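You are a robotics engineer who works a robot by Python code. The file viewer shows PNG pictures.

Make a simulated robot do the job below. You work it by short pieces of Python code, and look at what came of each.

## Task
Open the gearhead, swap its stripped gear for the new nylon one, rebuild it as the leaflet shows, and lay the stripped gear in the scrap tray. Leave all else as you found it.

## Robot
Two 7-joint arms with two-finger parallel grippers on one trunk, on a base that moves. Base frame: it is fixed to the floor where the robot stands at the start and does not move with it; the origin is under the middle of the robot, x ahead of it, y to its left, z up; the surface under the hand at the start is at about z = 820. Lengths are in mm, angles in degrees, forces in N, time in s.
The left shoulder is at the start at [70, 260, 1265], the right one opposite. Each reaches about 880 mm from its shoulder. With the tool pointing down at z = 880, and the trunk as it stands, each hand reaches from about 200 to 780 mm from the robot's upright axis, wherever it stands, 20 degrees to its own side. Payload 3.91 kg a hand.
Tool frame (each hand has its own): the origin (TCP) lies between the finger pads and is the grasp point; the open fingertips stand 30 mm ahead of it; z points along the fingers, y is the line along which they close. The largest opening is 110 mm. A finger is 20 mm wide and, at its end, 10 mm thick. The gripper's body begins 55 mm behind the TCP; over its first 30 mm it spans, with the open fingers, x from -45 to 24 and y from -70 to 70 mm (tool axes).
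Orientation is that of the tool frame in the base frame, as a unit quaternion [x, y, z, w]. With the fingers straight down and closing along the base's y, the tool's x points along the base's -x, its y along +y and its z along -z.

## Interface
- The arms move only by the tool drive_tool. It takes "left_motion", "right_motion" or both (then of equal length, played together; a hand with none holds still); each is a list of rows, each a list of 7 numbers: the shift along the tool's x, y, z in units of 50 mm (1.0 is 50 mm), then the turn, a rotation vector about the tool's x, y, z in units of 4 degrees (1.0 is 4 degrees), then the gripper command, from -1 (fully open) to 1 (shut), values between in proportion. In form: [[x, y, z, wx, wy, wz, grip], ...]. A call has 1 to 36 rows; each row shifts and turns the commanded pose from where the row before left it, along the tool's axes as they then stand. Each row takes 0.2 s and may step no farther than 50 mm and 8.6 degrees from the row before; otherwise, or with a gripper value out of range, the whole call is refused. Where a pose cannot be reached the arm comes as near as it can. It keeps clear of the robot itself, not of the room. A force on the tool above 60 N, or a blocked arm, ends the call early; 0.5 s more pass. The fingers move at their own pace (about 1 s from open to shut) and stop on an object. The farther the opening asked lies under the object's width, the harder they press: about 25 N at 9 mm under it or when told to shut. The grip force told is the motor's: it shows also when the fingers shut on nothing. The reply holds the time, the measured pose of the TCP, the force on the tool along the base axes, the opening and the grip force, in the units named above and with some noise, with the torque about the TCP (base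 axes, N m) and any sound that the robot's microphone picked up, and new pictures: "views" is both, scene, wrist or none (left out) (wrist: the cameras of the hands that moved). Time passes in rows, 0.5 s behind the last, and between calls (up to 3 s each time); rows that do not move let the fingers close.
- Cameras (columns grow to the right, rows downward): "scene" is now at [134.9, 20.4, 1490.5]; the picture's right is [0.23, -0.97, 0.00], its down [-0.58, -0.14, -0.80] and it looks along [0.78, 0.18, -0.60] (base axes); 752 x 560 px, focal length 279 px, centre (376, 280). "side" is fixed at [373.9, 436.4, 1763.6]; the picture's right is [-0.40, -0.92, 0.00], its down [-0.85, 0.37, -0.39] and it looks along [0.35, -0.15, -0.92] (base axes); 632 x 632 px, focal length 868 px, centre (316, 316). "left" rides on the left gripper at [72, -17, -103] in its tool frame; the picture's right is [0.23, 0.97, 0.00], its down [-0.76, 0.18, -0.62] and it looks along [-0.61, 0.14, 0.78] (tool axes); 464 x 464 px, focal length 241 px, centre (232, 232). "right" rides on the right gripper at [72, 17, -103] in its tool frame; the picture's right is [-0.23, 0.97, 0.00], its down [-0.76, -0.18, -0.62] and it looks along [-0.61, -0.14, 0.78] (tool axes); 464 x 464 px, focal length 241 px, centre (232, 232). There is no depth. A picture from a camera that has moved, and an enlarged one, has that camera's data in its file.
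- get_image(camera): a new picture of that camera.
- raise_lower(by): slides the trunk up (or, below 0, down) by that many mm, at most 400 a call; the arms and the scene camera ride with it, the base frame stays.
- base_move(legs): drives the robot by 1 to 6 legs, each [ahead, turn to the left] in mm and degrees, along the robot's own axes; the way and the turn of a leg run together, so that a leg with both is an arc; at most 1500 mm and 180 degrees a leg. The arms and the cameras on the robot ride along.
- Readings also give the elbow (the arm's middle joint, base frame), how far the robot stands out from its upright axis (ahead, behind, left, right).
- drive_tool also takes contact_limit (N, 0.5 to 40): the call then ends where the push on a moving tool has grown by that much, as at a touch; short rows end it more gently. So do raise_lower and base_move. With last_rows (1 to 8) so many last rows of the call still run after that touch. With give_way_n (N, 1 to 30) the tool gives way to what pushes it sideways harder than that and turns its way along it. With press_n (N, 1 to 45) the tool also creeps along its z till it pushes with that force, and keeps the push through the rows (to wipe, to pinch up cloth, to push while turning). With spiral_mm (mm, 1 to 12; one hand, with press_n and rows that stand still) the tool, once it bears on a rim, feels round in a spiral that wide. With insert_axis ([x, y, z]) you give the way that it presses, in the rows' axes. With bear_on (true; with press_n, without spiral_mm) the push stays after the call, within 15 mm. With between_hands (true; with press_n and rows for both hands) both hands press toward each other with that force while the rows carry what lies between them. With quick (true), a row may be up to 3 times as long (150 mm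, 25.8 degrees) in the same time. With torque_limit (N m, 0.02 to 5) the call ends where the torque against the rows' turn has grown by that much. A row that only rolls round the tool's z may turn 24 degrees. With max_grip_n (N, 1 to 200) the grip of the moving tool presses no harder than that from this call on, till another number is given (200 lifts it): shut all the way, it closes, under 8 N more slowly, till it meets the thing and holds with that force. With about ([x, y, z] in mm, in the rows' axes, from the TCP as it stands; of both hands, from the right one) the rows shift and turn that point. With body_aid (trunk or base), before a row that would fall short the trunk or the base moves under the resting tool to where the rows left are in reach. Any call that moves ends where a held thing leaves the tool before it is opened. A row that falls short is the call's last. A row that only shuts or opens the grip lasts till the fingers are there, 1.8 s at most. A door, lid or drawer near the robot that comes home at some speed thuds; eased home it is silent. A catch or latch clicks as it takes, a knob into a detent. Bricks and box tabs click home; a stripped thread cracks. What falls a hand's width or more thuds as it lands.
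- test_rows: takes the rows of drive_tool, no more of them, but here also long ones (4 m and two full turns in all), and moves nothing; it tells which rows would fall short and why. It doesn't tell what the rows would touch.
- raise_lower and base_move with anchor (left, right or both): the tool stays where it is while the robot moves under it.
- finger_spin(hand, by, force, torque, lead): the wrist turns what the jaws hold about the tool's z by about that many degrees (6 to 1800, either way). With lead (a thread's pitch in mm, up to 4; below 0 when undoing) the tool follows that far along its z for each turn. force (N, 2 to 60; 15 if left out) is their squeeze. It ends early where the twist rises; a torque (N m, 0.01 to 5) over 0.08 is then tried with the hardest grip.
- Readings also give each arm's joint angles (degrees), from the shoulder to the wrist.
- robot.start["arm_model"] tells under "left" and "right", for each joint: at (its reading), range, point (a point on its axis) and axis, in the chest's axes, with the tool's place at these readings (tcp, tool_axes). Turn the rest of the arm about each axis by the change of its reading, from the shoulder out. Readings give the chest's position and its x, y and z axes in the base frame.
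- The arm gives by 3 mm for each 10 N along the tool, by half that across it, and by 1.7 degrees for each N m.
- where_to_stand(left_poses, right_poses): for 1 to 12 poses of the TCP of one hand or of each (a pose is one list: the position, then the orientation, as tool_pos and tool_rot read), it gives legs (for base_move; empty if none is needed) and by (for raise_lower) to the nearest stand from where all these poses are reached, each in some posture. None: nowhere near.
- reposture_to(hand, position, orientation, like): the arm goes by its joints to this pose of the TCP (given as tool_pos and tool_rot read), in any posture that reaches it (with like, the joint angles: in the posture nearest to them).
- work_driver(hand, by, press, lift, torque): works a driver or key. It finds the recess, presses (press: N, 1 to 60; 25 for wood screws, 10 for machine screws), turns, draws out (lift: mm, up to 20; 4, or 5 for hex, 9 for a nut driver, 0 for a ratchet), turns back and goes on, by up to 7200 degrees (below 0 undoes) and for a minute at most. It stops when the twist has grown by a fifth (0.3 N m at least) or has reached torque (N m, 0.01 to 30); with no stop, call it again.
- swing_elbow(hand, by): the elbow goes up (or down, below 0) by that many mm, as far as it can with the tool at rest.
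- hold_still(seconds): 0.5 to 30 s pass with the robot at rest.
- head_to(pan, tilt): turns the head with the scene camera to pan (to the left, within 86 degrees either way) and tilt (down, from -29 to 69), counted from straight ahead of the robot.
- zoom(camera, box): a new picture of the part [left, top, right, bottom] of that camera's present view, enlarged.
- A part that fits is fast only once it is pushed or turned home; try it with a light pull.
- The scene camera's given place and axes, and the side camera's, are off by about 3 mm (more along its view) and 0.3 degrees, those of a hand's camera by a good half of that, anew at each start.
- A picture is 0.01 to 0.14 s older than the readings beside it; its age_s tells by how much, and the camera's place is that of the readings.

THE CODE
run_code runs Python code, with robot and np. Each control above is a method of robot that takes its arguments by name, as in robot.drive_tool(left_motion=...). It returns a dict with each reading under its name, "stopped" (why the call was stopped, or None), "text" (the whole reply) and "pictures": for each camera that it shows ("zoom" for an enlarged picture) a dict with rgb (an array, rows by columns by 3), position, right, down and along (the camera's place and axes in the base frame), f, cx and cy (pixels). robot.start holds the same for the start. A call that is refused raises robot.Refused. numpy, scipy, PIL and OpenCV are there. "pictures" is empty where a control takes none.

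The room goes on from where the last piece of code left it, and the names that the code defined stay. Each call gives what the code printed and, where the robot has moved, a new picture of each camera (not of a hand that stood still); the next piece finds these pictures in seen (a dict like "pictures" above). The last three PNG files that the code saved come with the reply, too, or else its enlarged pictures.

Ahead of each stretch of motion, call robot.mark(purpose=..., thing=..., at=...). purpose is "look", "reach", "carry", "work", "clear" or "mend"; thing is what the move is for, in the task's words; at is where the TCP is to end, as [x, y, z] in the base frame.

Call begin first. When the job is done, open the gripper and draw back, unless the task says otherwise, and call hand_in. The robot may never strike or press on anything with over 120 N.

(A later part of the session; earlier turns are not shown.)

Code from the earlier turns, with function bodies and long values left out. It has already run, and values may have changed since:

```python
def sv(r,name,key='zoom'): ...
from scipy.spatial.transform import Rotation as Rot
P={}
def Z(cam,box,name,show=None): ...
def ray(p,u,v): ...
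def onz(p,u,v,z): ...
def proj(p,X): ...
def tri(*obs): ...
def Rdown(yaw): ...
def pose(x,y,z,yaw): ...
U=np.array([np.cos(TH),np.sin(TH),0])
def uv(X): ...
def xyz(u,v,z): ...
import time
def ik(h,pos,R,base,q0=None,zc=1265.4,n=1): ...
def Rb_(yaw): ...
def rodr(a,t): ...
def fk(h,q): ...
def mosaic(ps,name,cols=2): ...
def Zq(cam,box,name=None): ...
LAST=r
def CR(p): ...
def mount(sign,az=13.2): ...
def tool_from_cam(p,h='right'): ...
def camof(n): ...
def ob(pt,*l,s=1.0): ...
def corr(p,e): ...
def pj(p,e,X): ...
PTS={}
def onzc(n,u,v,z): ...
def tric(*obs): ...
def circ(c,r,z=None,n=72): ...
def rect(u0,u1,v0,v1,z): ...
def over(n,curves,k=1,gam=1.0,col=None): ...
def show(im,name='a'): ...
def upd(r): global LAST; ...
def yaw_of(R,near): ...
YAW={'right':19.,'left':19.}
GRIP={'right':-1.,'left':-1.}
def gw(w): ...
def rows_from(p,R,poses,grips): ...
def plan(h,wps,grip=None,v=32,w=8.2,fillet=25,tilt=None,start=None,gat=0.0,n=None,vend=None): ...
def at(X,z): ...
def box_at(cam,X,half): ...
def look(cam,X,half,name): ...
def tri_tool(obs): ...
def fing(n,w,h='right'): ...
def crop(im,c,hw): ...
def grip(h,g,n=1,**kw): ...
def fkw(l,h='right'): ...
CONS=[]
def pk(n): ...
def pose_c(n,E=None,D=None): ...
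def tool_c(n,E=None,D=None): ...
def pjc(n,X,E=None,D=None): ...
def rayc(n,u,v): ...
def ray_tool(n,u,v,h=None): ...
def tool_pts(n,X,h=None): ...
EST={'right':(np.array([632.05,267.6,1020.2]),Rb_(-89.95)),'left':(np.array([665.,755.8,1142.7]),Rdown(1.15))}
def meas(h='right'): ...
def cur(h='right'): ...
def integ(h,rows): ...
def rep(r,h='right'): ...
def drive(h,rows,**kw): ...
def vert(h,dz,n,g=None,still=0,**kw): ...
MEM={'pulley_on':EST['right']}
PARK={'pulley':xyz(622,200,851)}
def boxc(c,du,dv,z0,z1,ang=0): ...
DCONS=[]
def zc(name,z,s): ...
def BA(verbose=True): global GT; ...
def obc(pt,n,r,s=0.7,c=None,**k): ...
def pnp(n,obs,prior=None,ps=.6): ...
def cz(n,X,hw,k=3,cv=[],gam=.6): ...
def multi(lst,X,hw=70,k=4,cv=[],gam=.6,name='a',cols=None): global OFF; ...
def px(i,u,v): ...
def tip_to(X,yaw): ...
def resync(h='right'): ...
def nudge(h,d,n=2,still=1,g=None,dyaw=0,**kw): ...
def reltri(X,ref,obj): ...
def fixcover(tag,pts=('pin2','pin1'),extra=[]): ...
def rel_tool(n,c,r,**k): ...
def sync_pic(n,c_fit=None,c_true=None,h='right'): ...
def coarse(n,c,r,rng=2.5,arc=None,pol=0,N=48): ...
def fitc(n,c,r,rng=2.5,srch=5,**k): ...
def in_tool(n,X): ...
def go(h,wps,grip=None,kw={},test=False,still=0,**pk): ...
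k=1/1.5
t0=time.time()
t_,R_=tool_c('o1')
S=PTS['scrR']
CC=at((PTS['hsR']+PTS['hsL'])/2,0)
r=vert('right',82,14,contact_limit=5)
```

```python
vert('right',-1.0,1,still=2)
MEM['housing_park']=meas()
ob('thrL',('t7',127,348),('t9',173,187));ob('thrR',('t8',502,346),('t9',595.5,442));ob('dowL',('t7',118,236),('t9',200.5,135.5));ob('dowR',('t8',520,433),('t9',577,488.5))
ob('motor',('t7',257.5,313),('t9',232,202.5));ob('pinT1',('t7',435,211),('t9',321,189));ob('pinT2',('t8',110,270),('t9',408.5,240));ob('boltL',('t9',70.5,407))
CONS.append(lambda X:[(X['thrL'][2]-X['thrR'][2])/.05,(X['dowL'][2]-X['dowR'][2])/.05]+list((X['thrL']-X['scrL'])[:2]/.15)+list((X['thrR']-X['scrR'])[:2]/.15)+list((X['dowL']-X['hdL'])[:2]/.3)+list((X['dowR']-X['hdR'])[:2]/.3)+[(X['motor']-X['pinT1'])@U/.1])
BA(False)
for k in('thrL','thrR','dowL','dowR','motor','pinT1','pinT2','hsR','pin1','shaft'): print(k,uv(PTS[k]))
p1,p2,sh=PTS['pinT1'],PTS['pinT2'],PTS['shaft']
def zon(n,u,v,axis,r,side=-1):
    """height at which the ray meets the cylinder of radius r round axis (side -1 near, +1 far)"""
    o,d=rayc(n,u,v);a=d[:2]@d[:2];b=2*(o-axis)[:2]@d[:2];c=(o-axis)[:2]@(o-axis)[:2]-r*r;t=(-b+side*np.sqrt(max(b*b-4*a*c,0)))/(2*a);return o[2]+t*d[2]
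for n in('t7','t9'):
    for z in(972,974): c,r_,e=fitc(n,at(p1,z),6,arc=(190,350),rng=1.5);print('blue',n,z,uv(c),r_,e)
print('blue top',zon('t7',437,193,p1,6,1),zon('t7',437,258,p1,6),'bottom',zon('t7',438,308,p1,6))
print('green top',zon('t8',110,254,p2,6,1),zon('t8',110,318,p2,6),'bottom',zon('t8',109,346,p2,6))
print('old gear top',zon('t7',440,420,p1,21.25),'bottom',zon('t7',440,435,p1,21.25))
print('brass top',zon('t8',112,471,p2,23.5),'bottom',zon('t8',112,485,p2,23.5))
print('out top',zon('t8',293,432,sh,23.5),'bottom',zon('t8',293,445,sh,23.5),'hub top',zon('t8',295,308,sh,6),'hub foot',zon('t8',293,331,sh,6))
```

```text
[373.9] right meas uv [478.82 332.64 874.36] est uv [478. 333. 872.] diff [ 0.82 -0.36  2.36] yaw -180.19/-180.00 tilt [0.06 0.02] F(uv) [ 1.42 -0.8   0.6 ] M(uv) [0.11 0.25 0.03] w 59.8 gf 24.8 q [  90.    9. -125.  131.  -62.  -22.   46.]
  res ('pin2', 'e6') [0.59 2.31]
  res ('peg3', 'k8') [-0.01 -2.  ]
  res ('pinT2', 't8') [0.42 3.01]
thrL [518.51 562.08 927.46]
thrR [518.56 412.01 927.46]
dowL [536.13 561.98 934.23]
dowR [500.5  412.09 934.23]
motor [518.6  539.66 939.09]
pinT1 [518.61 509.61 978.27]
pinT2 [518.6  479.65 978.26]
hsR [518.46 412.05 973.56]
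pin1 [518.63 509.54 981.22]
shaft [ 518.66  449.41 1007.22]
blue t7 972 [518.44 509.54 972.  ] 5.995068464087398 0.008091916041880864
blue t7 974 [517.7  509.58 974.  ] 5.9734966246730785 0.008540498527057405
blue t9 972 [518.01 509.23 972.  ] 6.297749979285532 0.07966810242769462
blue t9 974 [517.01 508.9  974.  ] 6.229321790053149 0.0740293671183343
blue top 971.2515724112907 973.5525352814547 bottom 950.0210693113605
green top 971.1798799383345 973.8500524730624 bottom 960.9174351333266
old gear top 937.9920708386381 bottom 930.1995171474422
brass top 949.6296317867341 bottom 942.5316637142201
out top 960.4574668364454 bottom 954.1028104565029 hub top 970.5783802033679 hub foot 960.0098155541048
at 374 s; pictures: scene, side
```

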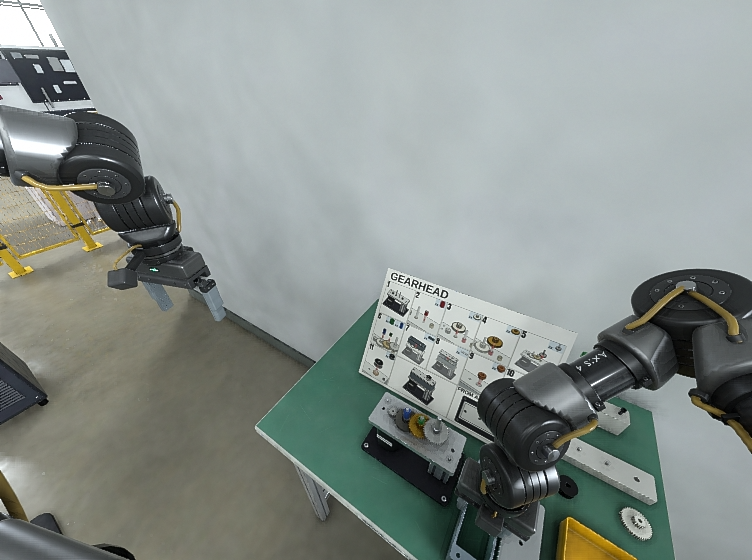

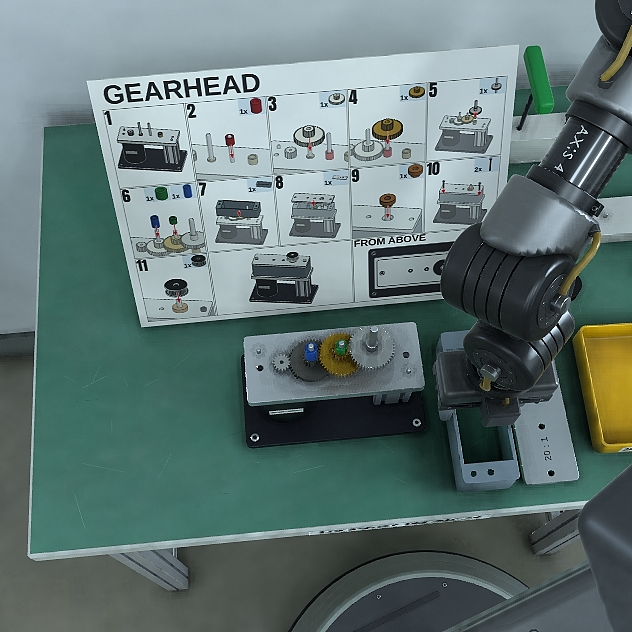

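```python
robot.mark(purpose='clear',thing='housing',at=at(PARK['housing'],910).tolist())
grip('right',gw(72))
p0,R0=EST['right'];pm=meas()[0];EST['right']=(p0+(pm-p0)*.6,R0);p0=EST['right'][0];MEM['housing_park2']=meas()
robot.mark(purpose='reach',thing='blue spacer',at=at(p1,985).tolist())
wp=[(at(p0,935),-180),(xyz(505,345,1050),-230),(at(p1,1050),-270),(at(p1,1012),-270)]
go('right',wp,fillet=[30,40,18],grip=gw(24),gat=.35)
def aim(tag,X,r,half=39,**k):
    look('right',X,half,tag);c,r_,e=fitc(tag,X,r,**k);t,R=tool_c(tag)
    print(tag,'fit-model uv',uv(c-X),'r %.2f e %.2f'%(r_,e),'in tool',in_tool(tag,c));return c,r_,e
c,r_,e=aim('u1',at(p1,972),5.9,arc=(0,180))
show(over('u1',[circ(c,r_),at(c,978.2)],1.5))
```

```text
[374.8] right meas uv [479.07 333.23 875.21] est uv [478. 333. 872.] diff [1.07 0.23 3.21] yaw -180.18/-180.00 tilt [-0.03  0.12] F(uv) [0.38 0.12 0.5 ] M(uv) [ 0.01 -0.02  0.01] w 71.7 gf 0.0 q [  90.    8. -125.  131.  -62.  -22.   46.]
[378.7] right meas uv [ 517.11  507.64 1010.77] est uv [ 518.61  509.61 1012.  ] diff [-1.5  -1.97 -1.23] yaw -269.95/-270.00 tilt [-0.14 -0.04] F(uv) [ 0.79 -0.16  0.  ] M(uv) [ 0.03 -0.   -0.02] w 23.5 gf 0.1 q [ 110.   -6. -112.  106.  -61.   12.  131.]
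u1 fit-model uv [-0.04 -1.97  0.  ] r 6.10 e 0.03 in tool [-1.35 -1.6  38.93]
at 379 s; pictures: scene, right, side, a.png
```

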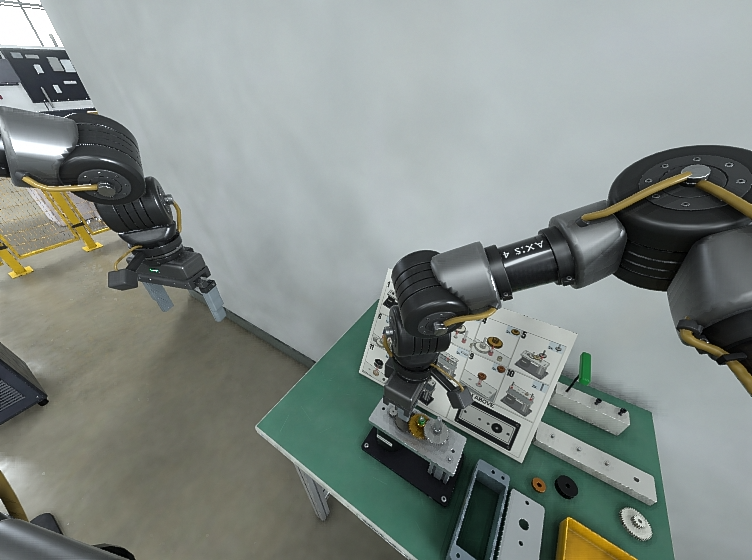

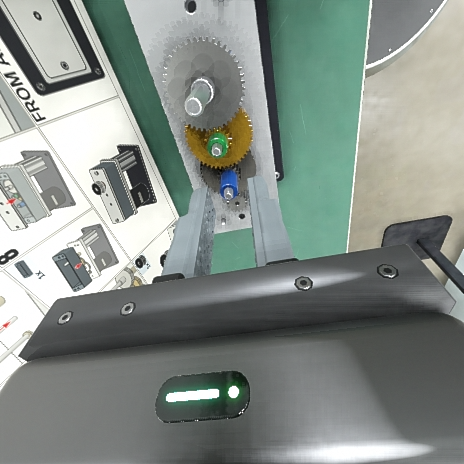

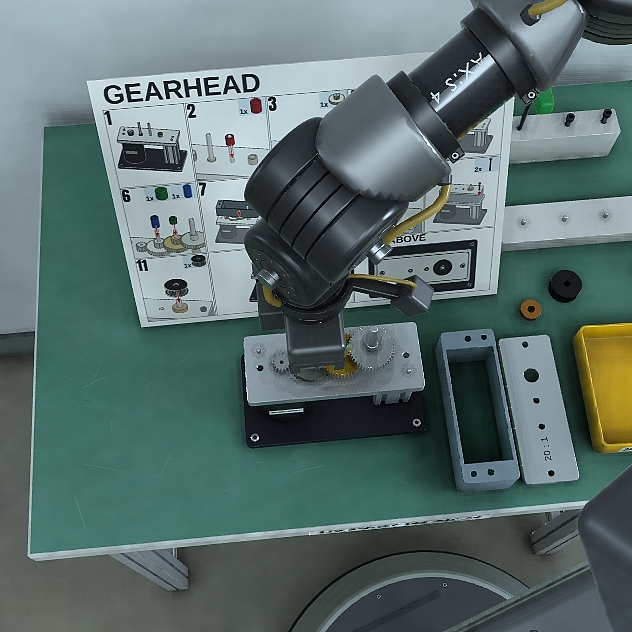

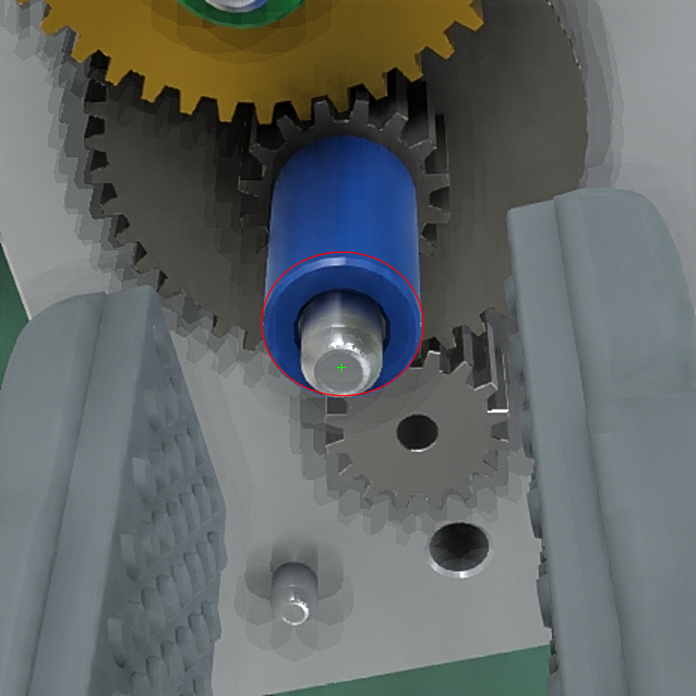

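```python
def sync_feat(n,c_fit,c_true,h='right',wz=.5):
    t,R=tool_c(n);pm,Rm=meas(h);z=wz*EST[h][0][2]+(1-wz)*pm[2]
    # height error moves the fitted point along the line of sight
    o,_=rayc(n,0,0);k=(c_fit-o)[:2]/(o[2]-c_fit[2]);dz=z-t[2]
    t2=t+at(np.array(c_true)-c_fit,0)-np.r_[k*dz,-dz];EST[h]=(t2,Rm);print('sync uv',uv(t2))
def tilt_now(h='right'):
    R=EST[h][1];return np.degrees((R*Rb_(yaw_of(R,YAW[h])).inv()).as_rotvec())*[1,1,0]
def down_to(X,depth,yaw=None,h='right',v=10,keep=.25,**k):
    """bring the tool point (0,0,depth) to X; small tilts are left as they are"""
    tl=tilt_now(h);tl=tl if np.linalg.norm(tl)<keep else tl*.3
    yaw=YAW[h] if yaw is None else yaw;R=Rot.from_rotvec(np.radians(tl))*Rb_(yaw)
    d=np.array([0,0,depth]) if np.isscalar(depth) else np.array(depth)
    return go(h,[(np.array(X)-R.apply(d),yaw)],v=v,tilt=tl,**k)
sync_feat('u1',c,p1)
down_to(at(p1,955.5),30)
grip('right',1.0);MEM['blue_on']=EST['right']
look('right',at(p1,965),39,'u2')
pg=PTS['peg3']
robot.mark(purpose='carry',thing='blue spacer',at=at(pg,878).tolist())
r=vert('right',34,7,contact_limit=6)
if not r['stopped']:
    p0=EST['right'][0]
    wp=[(at(p0,1062),-270),(xyz(545,330,1062),-270),(xyz(640,190,990),-270),(at(pg,935),-270),(at(pg,899),-270)]
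    go('right',wp,fillet=[20,60,50,18])
    look('right',at(pg,860),39,'u3');look('right',PTS['shafthole'],39,'u4')
    mosaic([over('u2',[],1.5),over('u3',[pg],1.5)],'a.png')
```

```text
sync uv [ 516.9   508.12 1011.38]
[380.1] right meas uv [520.14 510.62 985.85] est uv [518.57 509.67 985.5 ] diff [1.57 0.95 0.35] yaw -269.92/-270.00 tilt [-0.17  0.01] F(uv) [ 0.01  0.63 -0.6 ] M(uv) [ 0.02 -0.    0.02] w 23.5 gf 0.1 q [ 107.   -8. -115.  104.  -60.   10.  130.]
[380.9] right meas uv [519.29 511.13 985.2 ] est uv [518.57 509.67 985.5 ] diff [ 0.73  1.47 -0.3 ] yaw -269.84/-270.00 tilt [-0.14  0.07] F(uv) [-2.66  0.09  0.6 ] M(uv) [0.   0.05 0.01] w 11.0 gf 25.5 q [ 107.   -8. -115.  104.  -60.   10.  130.]
[382.8] right meas uv [ 520.41  510.21 1019.69] est uv [ 518.57  509.67 1019.5 ] diff [1.84 0.54 0.19] yaw -269.94/-270.00 tilt [-0.15 -0.02] F(uv) [ 0.22 -0.03 -0.8 ] M(uv) [-0.03 -0.01  0.  ] w 11.0 gf 25.6 q [ 111.   -6. -112.  106.  -62.   14.  131.]
[387.0] right meas uv [703.81 137.88 897.86] est uv [703.66 136.82 899.  ] diff [ 0.15  1.06 -1.14] yaw -269.80/-270.00 tilt [ 0.05 -0.1 ] F(uv) [-0.44  0.07  0.5 ] M(uv) [ 0.02  0.01 -0.01] w 11.0 gf 24.6 q [  96.   51. -123.  106.  -61.   -4.   72.]
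at 387 s; pictures: scene, right, side, a.png
```

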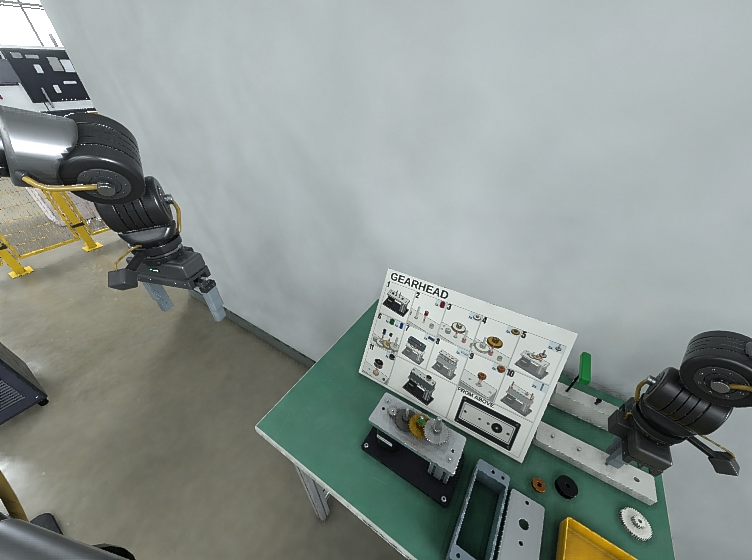

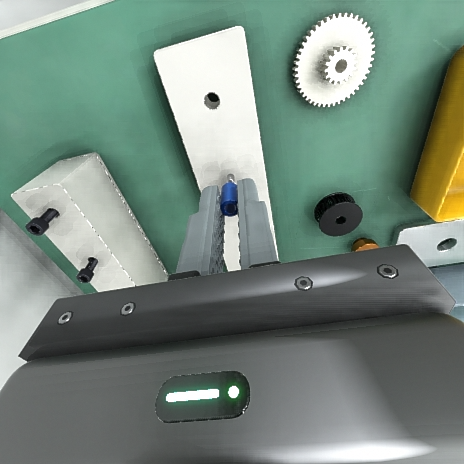

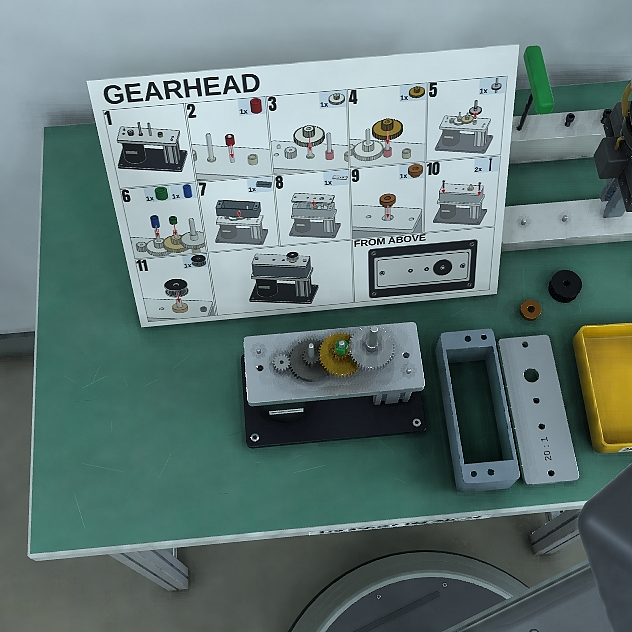

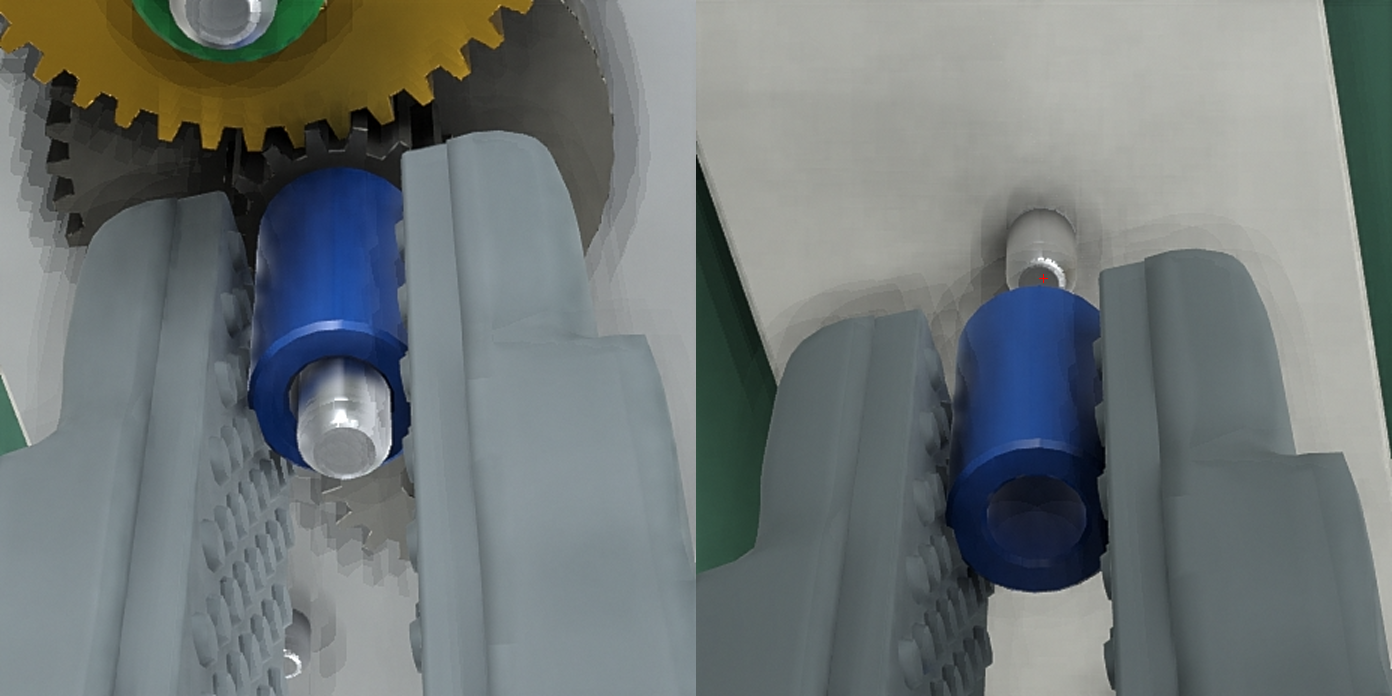

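```python
def hs(s=0.6,h='right'): r=upd(robot.hold_still(seconds=s));rep(r,h)
def held(n,depth,r,xy=(0,0),**k):
    """fit a circle of the held part at tool depth; returns tool xy, radius, curve"""
    X=tool_pts(n,[xy[0],xy[1],depth])[0];c,r_,e=fitc(n,X,r,**k);q=in_tool(n,c);print('held at depth',depth,q,'r %.2f e %.2f'%(r_,e));return q,circ(c,r_),c
hs()
look('right',at(pg,860),39,'u3');look('right',PTS['shafthole'],39,'u4')
q1,k1,_=held('u3',13.1,5.95,xy=(.5,0),arc=(40,200),fix_r=True);q2,k2,cb=held('u3',36.2,6,xy=(.5,0),arc=(200,320),fix_r=True)
c,r_,e=fitc('u3',at(pg,840.7),3,arc=(190,350),fix_r=True,rng=2);print(uv(c-pg),r_,e)
c4,r4,e4=fitc('u4',PTS['shafthole'],4.4,pol=1);print(uv(c4-PTS['shafthole']),r4,e4)
mosaic([over('u3',[k1,k2,circ(c,r_),circ(c,2,848.9)],1.5),over('u4',[circ(c4,r4)],1.5)],'a.png')
```

```text
[387.6] right meas uv [703.67 137.92 898.14] est uv [703.66 136.82 899.  ] diff [ 0.01  1.1  -0.86] yaw -269.92/-270.00 tilt [ 0.07 -0.17] F(uv) [-0.6   0.23 -0.5 ] M(uv) [-0.   -0.02  0.02] w 11.0 gf 24.9 q [  96.   51. -123.  106.  -61.   -4.   72.]
held at depth 13.1 [ 1.71  0.13 13.1 ] r 5.95 e 0.03
held at depth 36.2 [ 0.51 -0.17 36.2 ] r 6.00 e 0.00
[ 0.42  0.86 -8.21] 3 0.05645598638679594
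[0.33 0.31 0.  ] 4.482686419632638 0.02223664033640871
at 388 s; pictures: scene, side, a.png
```

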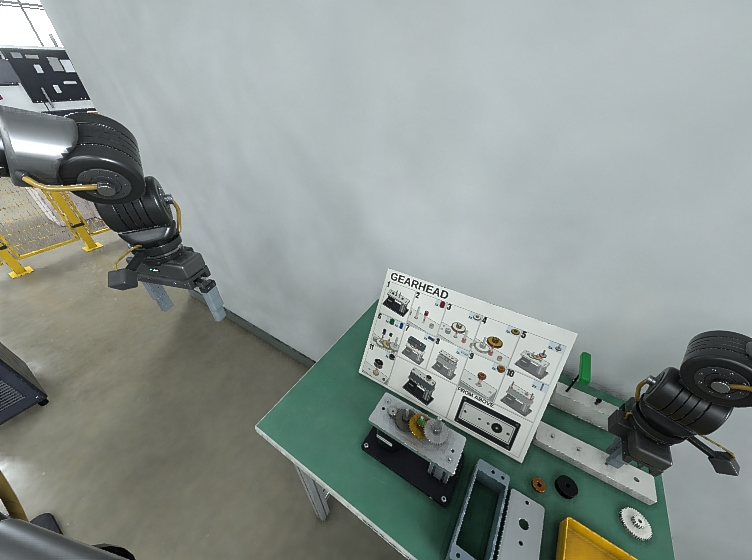

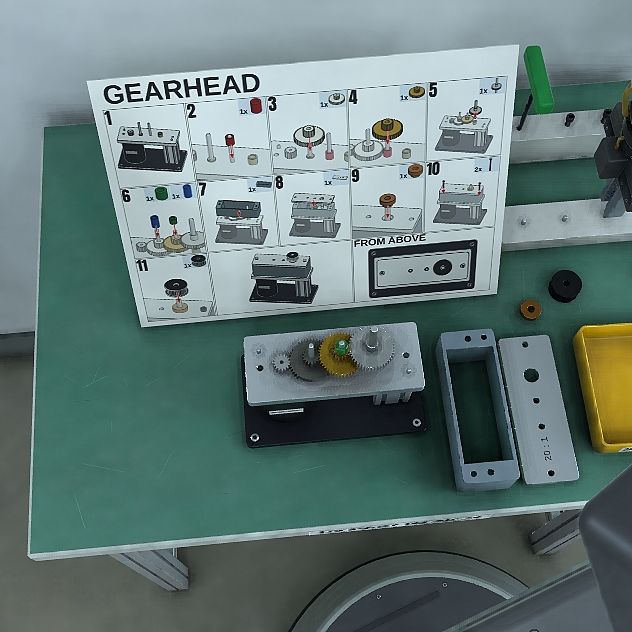

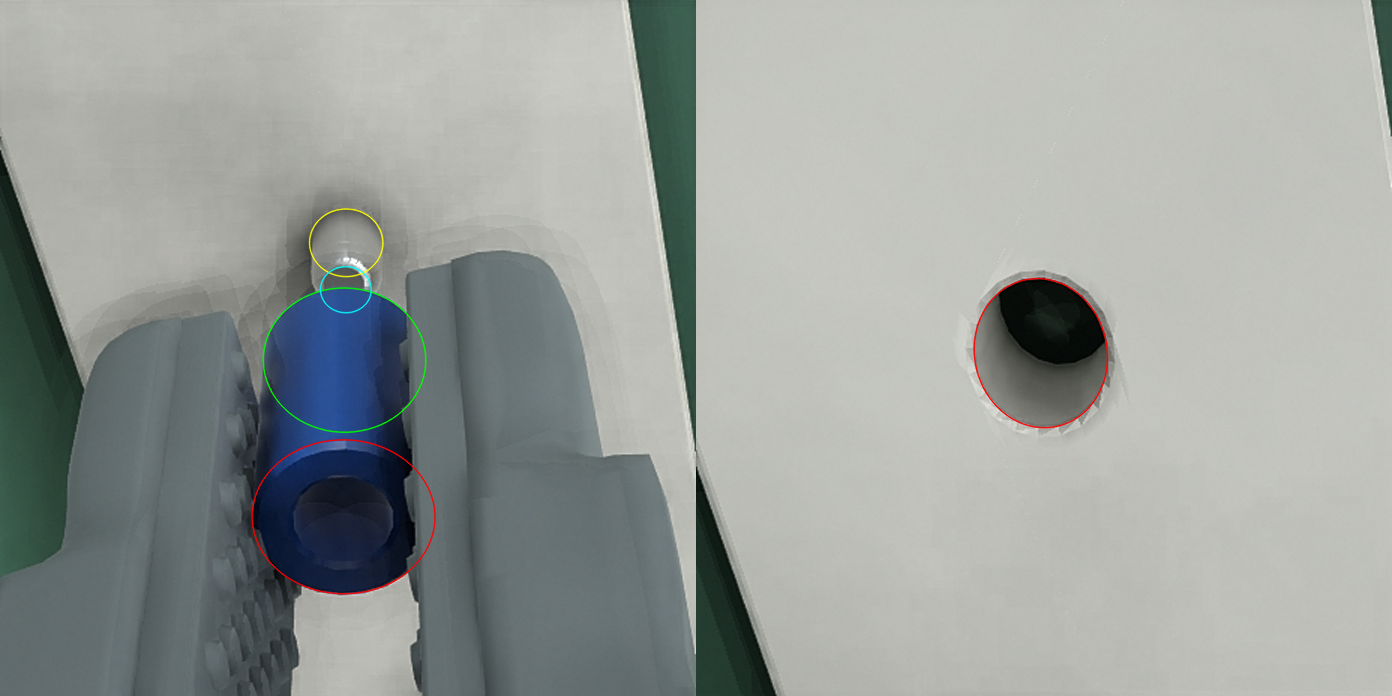

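```python
def align(n,target_fit,q,dz,h='right',steps=3,still=0):
    d=at(np.array(target_fit)-tool_pts(n,q)[0],dz);print('align uv',uv(d));return nudge(h,d,n=steps,still=still)
align('u3',pg+xyz(.38,.55,0),[1.25,0,35.5],-10)
r=vert('right',-14,9,contact_limit=2.5)
look('right',at(pg,850),39,'u5');show(over('u5',[],1.5))
```

```text
align uv [  0.27   1.28 -10.  ]
[388.6] right meas uv [705.1  138.45 888.61] est uv [703.93 138.1  889.  ] diff [ 1.17  0.35 -0.39] yaw -269.91/-270.00 tilt [ 0.12 -0.16] F(uv) [-0.22  0.03 -0.9 ] M(uv) [ 0.01  0.04 -0.03] w 11.0 gf 25.2 q [  95.   50. -123.  105.  -60.   -4.   71.]
[390.1] right meas uv [704.29 138.56 882.68] est uv [704.29 138.56 882.68] diff [0. 0. 0.] yaw -269.95/-269.95 tilt [ 0.03 -0.14] F(uv) [-0.42 -0.66 -0.7 ] M(uv) [-0.01 -0.01 -0.03] w 11.0 gf 24.8 q [  94.   50. -123.  104.  -60.   -5.   71.]
   >> stopped in row 5 (right hand): the force on the tool changed by as much as was asked; the commanded pose now lies on the row's line, as far along as the tool got ["stopped in row 5 (right hand): the force on the tool changed by as much as was asked; the commanded pose now lies on the row's line, as far along as the tool got"]
at 390 s; pictures: scene, right, side, a.png
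```

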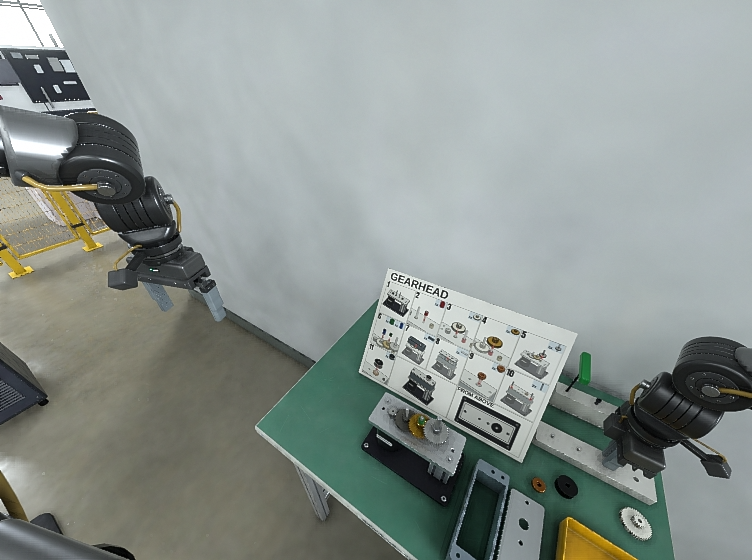

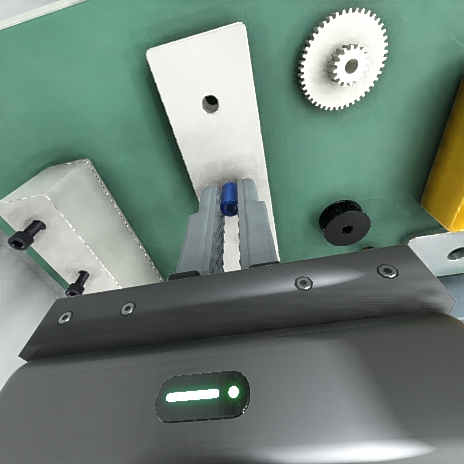

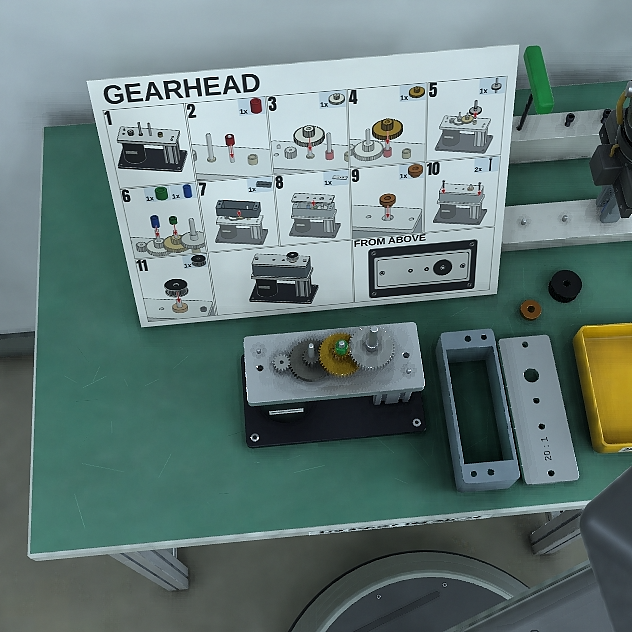

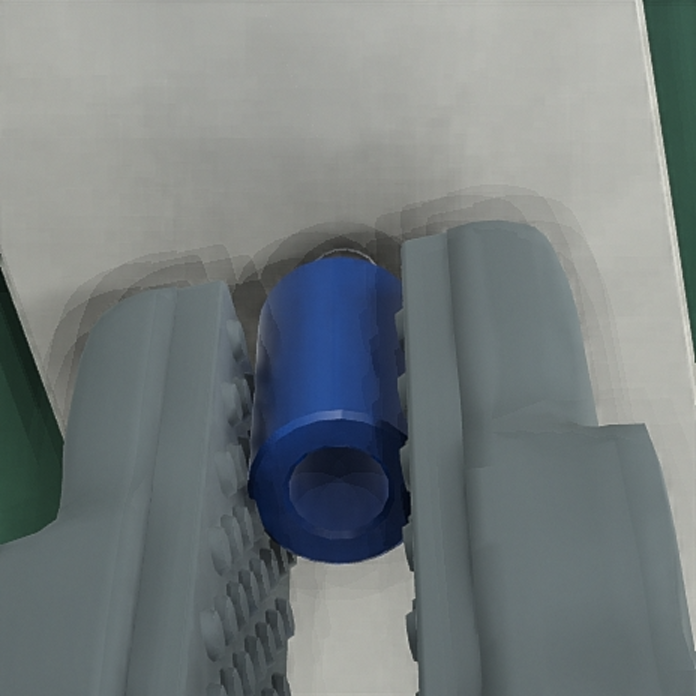

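```python
look('right',PTS['shafthole'],39,'u6')
c4,r4,e4=fitc('u6',PTS['shafthole'],4.4,pol=1);print(uv(c4-PTS['shafthole']),r4,e4)
q1,k1,_=held('u5',13.6,5.95,xy=(1,0),arc=(40,200),fix_r=True);q2,k2,cb=held('u5',35,6,xy=(.5,0),arc=(200,320),fix_r=True)
pf=pg+at(c4-PTS['shafthole'],0)
print('peg - spacer',uv(pf-tool_pts('u5',[1.25,0,35.5])[0]))
multi(['u5'],at(pg,843),70,6,[k2,circ(pf,3,840.7)])
```

```text
[0.19 0.1  0.  ] 4.415290252463396 0.021651206809488066
held at depth 13.6 [ 1.39  0.03 13.6 ] r 5.95 e 0.02
held at depth 35 [ 1.16  0.03 35.  ] r 6.00 e 0.03
peg - spacer [-0.46 -0.18  2.85]
at 390 s; pictures: a.png
```

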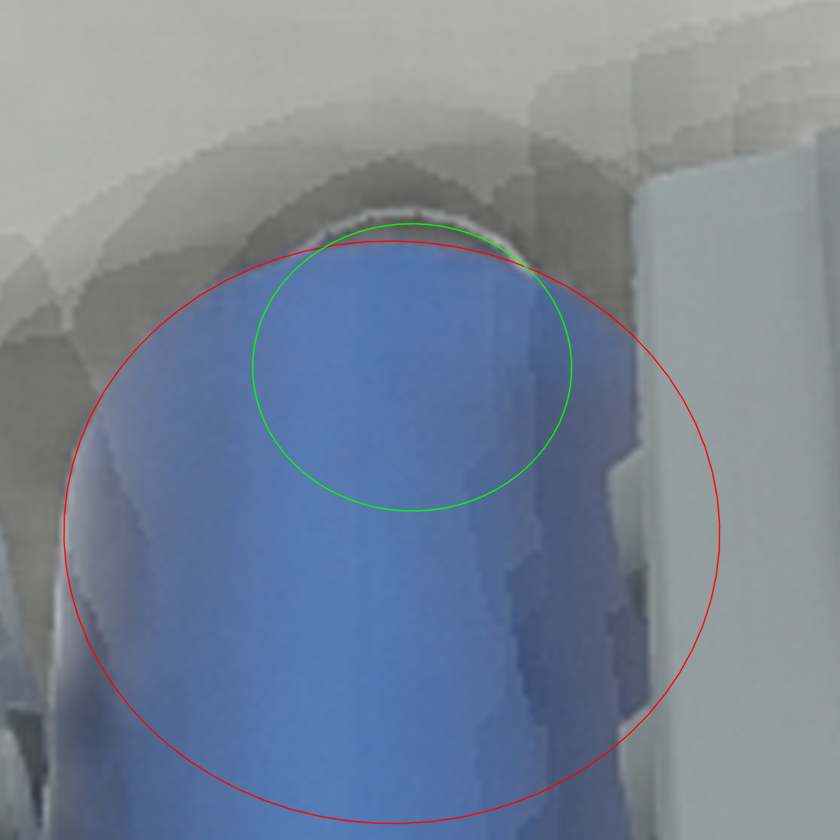

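```python
def slide(h,d,dz,n,lim,still=0,g=None):
    """side step d in the first row, then on down by dz, ending at a touch"""
    g=GRIP[h] if g is None else g;p,R=EST[h];d=at(d,0)
    poses=[(p+d+[0,0,dz*(i+1)/n],R) for i in range(n)]
    r=drive(h,rows_from(p,R,poses,[g]*n)+[[0,0,0,0,0,0,g]]*still,contact_limit=lim);rep(r,h);return r
def rep(r,h='right'):
    p,R=meas(h);y=yaw_of(R,YAW[h]);t=np.degrees((R*Rb_(y).inv()).as_rotvec());pe,Re=EST[h]
    print(f"[{r['clock']}] {h} meas {uv(p)} diff {uv(p-pe)} yaw {y:.2f} tilt {t[:2]} F {uv(r[h+'_force'])} M {uv(r[h+'_moment'])} w {r[h+'_width']} gf {r[h+'_grip_force']} q4,7 {np.round(r[h+'_joint angles'])[[3,6]]}")
    known=('clock','left_','right_','trunk','robot x','stands','chest','head pan','right joints allow','left joints allow')
    ex=[l[:150] for l in r['text'].split('\n') if not l.startswith(known) and not l.startswith('stopped')]
    if r['stopped'] or ex: print('   >>',(r['stopped'] or '')[:90],ex)
slide('right',xyz(-.35,-.3,0),-8,7,6)
```

```text
[391.9] right meas [704.22 138.02 876.24] diff [ 0.29 -0.24  1.56] yaw -269.88 tilt [0.13 0.1 ] F [-1.66 -1.38  2.3 ] M [-0.07  0.1  -0.01] w 11.0 gf 24.7 q4,7 [103.  71.]
at 392 s; pictures: scene, right, side
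```

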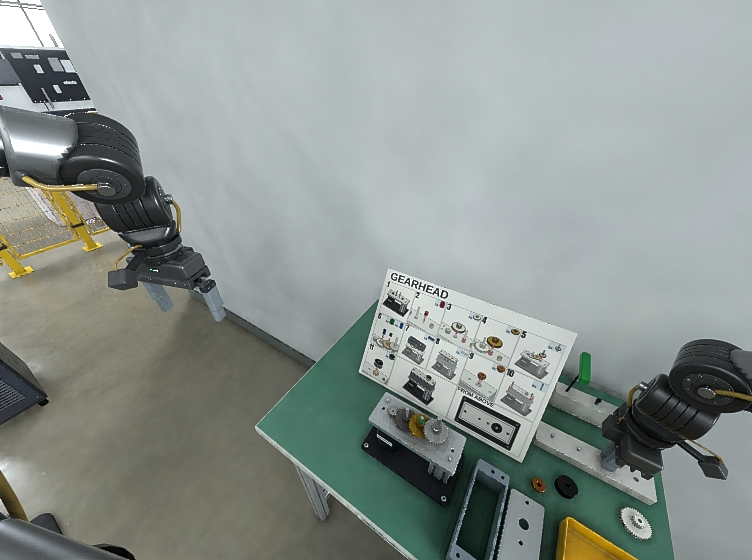

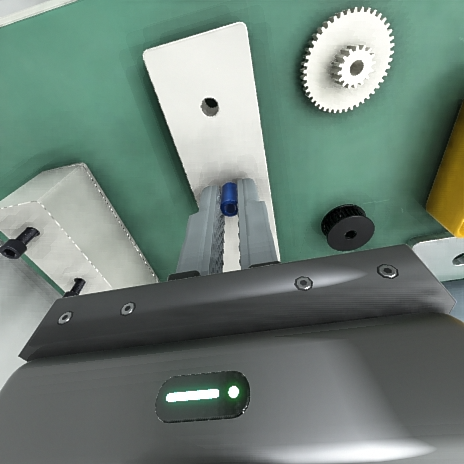

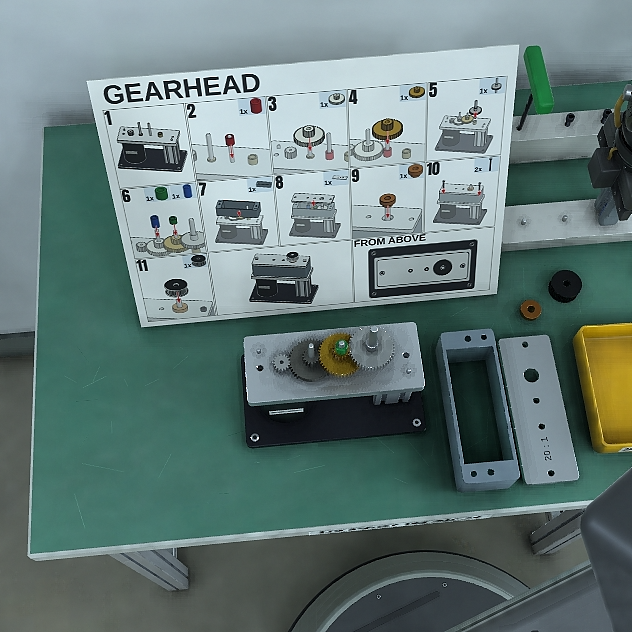

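```python
MEM['blue_park']=meas();look('right',PTS['newgear'],60,'ng1')
robot.mark(purpose='clear',thing='blue spacer',at=at(pg,915).tolist())
grip('right',gw(24))
p0=EST['right'][0]
robot.mark(purpose='reach',thing='green spacer',at=at(p2,992).tolist())
wp=[(at(p0,935),-270),(xyz(640,190,990),-270),(xyz(540,335,1052),-270),(at(p2,1052),-270),(at(p2,1012),-270)]
go('right',wp,fillet=[20,50,60,18],still=3)
c,r_,e=aim('u7',at(p2,971.8),5.95,arc=(0,180),fix_r=True)
show(over('u7',[circ(c,r_),at(c,978.2)],1.5))
```

```text
[392.9] right meas [704.94 138.31 875.45] diff [1.   0.06 0.77] yaw -269.91 tilt [0.11 0.07] F [-0.13 -0.25 -0.7 ] M [ 0.01 -0.01 -0.01] w 23.9 gf 0.1 q4,7 [103.  71.]
[397.3] right meas [ 519.16  479.05 1016.37] diff [ 0.56 -0.6   4.37] yaw -269.95 tilt [0.45 0.  ] F [-0.26 -0.82  0.5 ] M [0.02 0.01 0.02] w 23.9 gf 0.0 q4,7 [112. 131.]
u7 fit-model uv [-0.56 -1.14  0.  ] r 5.95 e 0.04 in tool [ 0.34  0.11 45.03]
at 397 s; pictures: scene, right, side, a.png
```

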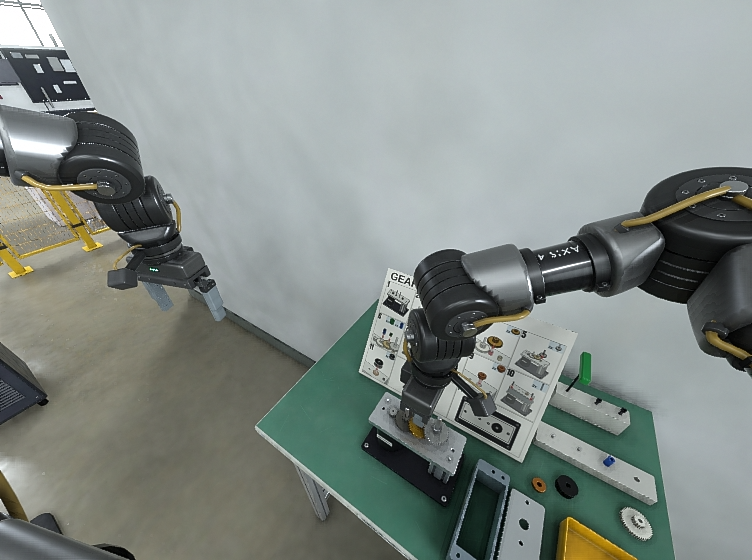

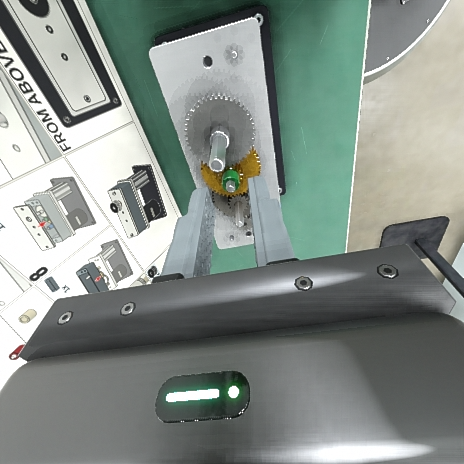

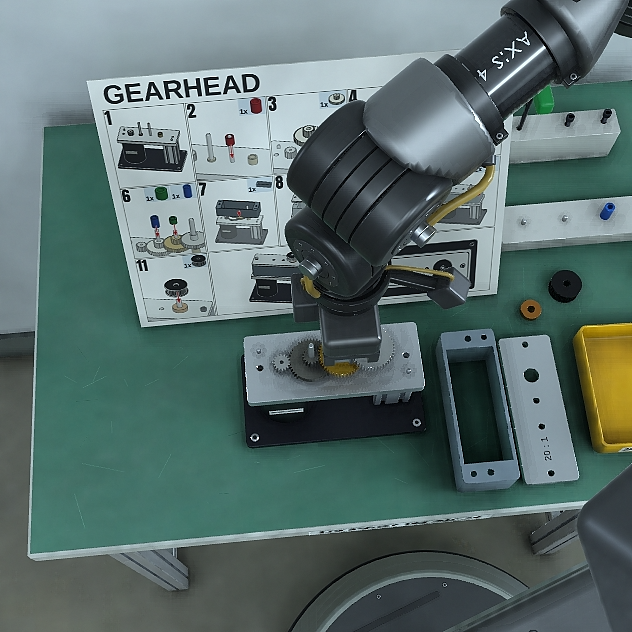

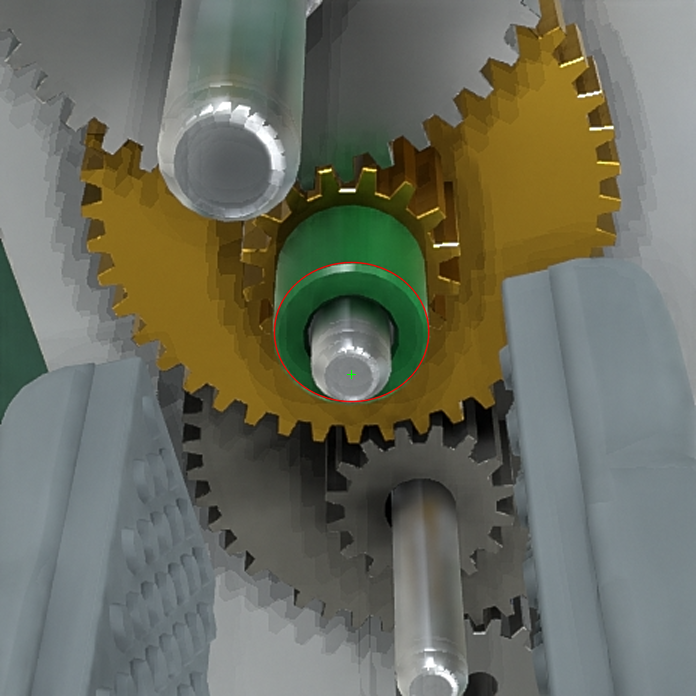

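```python
GAIN={'right':.5,'left':.5}
def blend(h,g=None):
    p,R=EST[h];Rm=meas(h)[1];g=GAIN[h] if g is None else g
    EST[h]=(p,Rot.from_rotvec(g*(Rm*R.inv()).as_rotvec())*R);GAIN[h]=max(.25,g/(1+g))
def resync(h='right'):
    EST[h]=meas(h);GAIN[h]=.5
    if h=='right': YAW[h]=yaw_of(EST[h][1],-LAST['right_joint angles'][6]-165)
def drive(h,rows,**kw):
    turn=any(abs(a)>.2 for r in rows for a in r[3:6]);far=sum(np.linalg.norm(r[:3]) for r in rows)*50>60
    for i in range(0,len(rows),36):
        r=upd(robot.drive_tool(**{h+'_motion':rows[i:i+36]},**kw))
        if any(k in kw for k in('press_n','give_way_n')) or (r['stopped'] and turn): resync(h);break
        if r['stopped']: EST[h]=(meas(h)[0],EST[h][1]);break
        integ(h,rows[i:i+36])
    GRIP[h]=rows[-1][6];r['diff']=meas(h)[0]-EST[h][0]
    if far and not r['stopped']:
        blend(h);EST[h]=(EST[h][0]+.8*r['diff'],EST[h][1])
    return r
def sync_feat(n,c_fit,c_true,h='right'):
    t,R=tool_c(n);z=EST[h][0][2]
    o,_=rayc(n,0,0);k=(c_fit-o)[:2]/(o[2]-c_fit[2]);dz=z-t[2]
    t2=t+at(np.array(c_true)-c_fit,0)-np.r_[k*dz,-dz];EST[h]=(t2,EST[h][1]);print('sync uv',uv(t2))
def down_to(X,depth,yaw=None,h='right',v=10,**k):
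    """bring the tool point to X, the commanded lean going to zero"""
    yaw=YAW[h] if yaw is None else yaw
    off=(meas(h)[1]*EST[h][1].inv());R=Rot.from_rotvec(off.as_rotvec()*.7)*Rb_(yaw)
    d=np.array([0,0,depth]) if np.isscalar(depth) else np.array(depth)
    return go(h,[(np.array(X)-R.apply(d),yaw)],v=v,**k)
EST['right']=(meas()[0],EST['right'][1]);blend('right',.6)
sync_feat('u7',c,p2)
down_to(at(p2,962.3),30,still=1)
grip('right',1.0);MEM['green_on']=meas()
look('right',at(p2,965),39,'u8')
pg=PTS['peg2']
robot.mark(purpose='carry',thing='green spacer',at=at(pg,873).tolist())
r=vert('right',24,5,contact_limit=6)
if not r['stopped']:
    p0=EST['right'][0]
    wp=[(at(p0,1058),-270),(xyz(545,330,1058),-270),(xyz(640,195,990),-270),(at(pg,935),-270),(at(pg,896),-270)]
    go('right',wp,fillet=[20,60,50,18],still=3)
    look('right',at(pg,860),39,'u9');look('right',PTS['shafthole'],39,'u10')
    dg=MEM['green_on'][0][2]
    q1,k1,_=held('u9',dg-971.7,5.95,xy=(.5,0),arc=(40,200),fix_r=True);q2,k2,cb=held('u9',dg-960.4,6,xy=(.5,0),arc=(200,320),fix_r=True)
    c,r_,e=fitc('u9',at(pg,840.7),3.1,arc=(190,350),fix_r=True,rng=2);print(uv(c-pg),r_,e)
    c4,r4,e4=fitc('u10',PTS['shafthole'],4.4,pol=1);print(uv(c4-PTS['shafthole']),r4,e4)
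    mosaic([over('u8',[],1.5),over('u9',[k1,k2,circ(c,r_),circ(c,2,848.9)],1.5)],'a.png')
```

```text
sync uv [ 518.87  479.86 1016.37]
[398.8] right meas [520.   480.41 990.65] diff [ 1.38  0.83 -1.65] yaw -270.01 tilt [-0.04 -0.11] F [-0.91  0.86  0.7 ] M [0.02 0.04 0.01] w 23.9 gf 0.1 q4,7 [110. 130.]
[399.6] right meas [519.29 480.87 991.12] diff [ 0.67  1.29 -1.18] yaw -269.96 tilt [-0.06 -0.01] F [-2.62 -0.01  0.5 ] M [0.01 0.03 0.01] w 14.5 gf 25.4 q4,7 [110. 130.]
[401.1] right meas [ 519.74  479.34 1014.6 ] diff [ 1.12 -0.25 -1.7 ] yaw -270.10 tilt [-0.08 -0.14] F [-0.06  0.19  0.  ] M [-0.01  0.02 -0.04] w 11.2 gf 25.0 q4,7 [111. 131.]
[405.1] right meas [703.84 186.71 893.91] diff [ 0.05 -0.03 -0.42] yaw -269.95 tilt [-0.09 -0.14] F [ 0.57 -0.13 -1.1 ] M [ 0.   -0.04  0.  ] w 11.2 gf 24.6 q4,7 [104.  78.]
held at depth 19.41718953947361 [ 0.86  0.13 19.42] r 5.95 e 0.03
held at depth 30.71718953947368 [ 0.11 -0.1  30.72] r 6.00 e 0.00
[-0.26  0.18 -8.21] 3.1 0.055251898750983575
[ 1.48 -0.85  0.  ] 4.467806215356614 0.08321471992069585
at 405 s; pictures: scene, right, side, a.png
```

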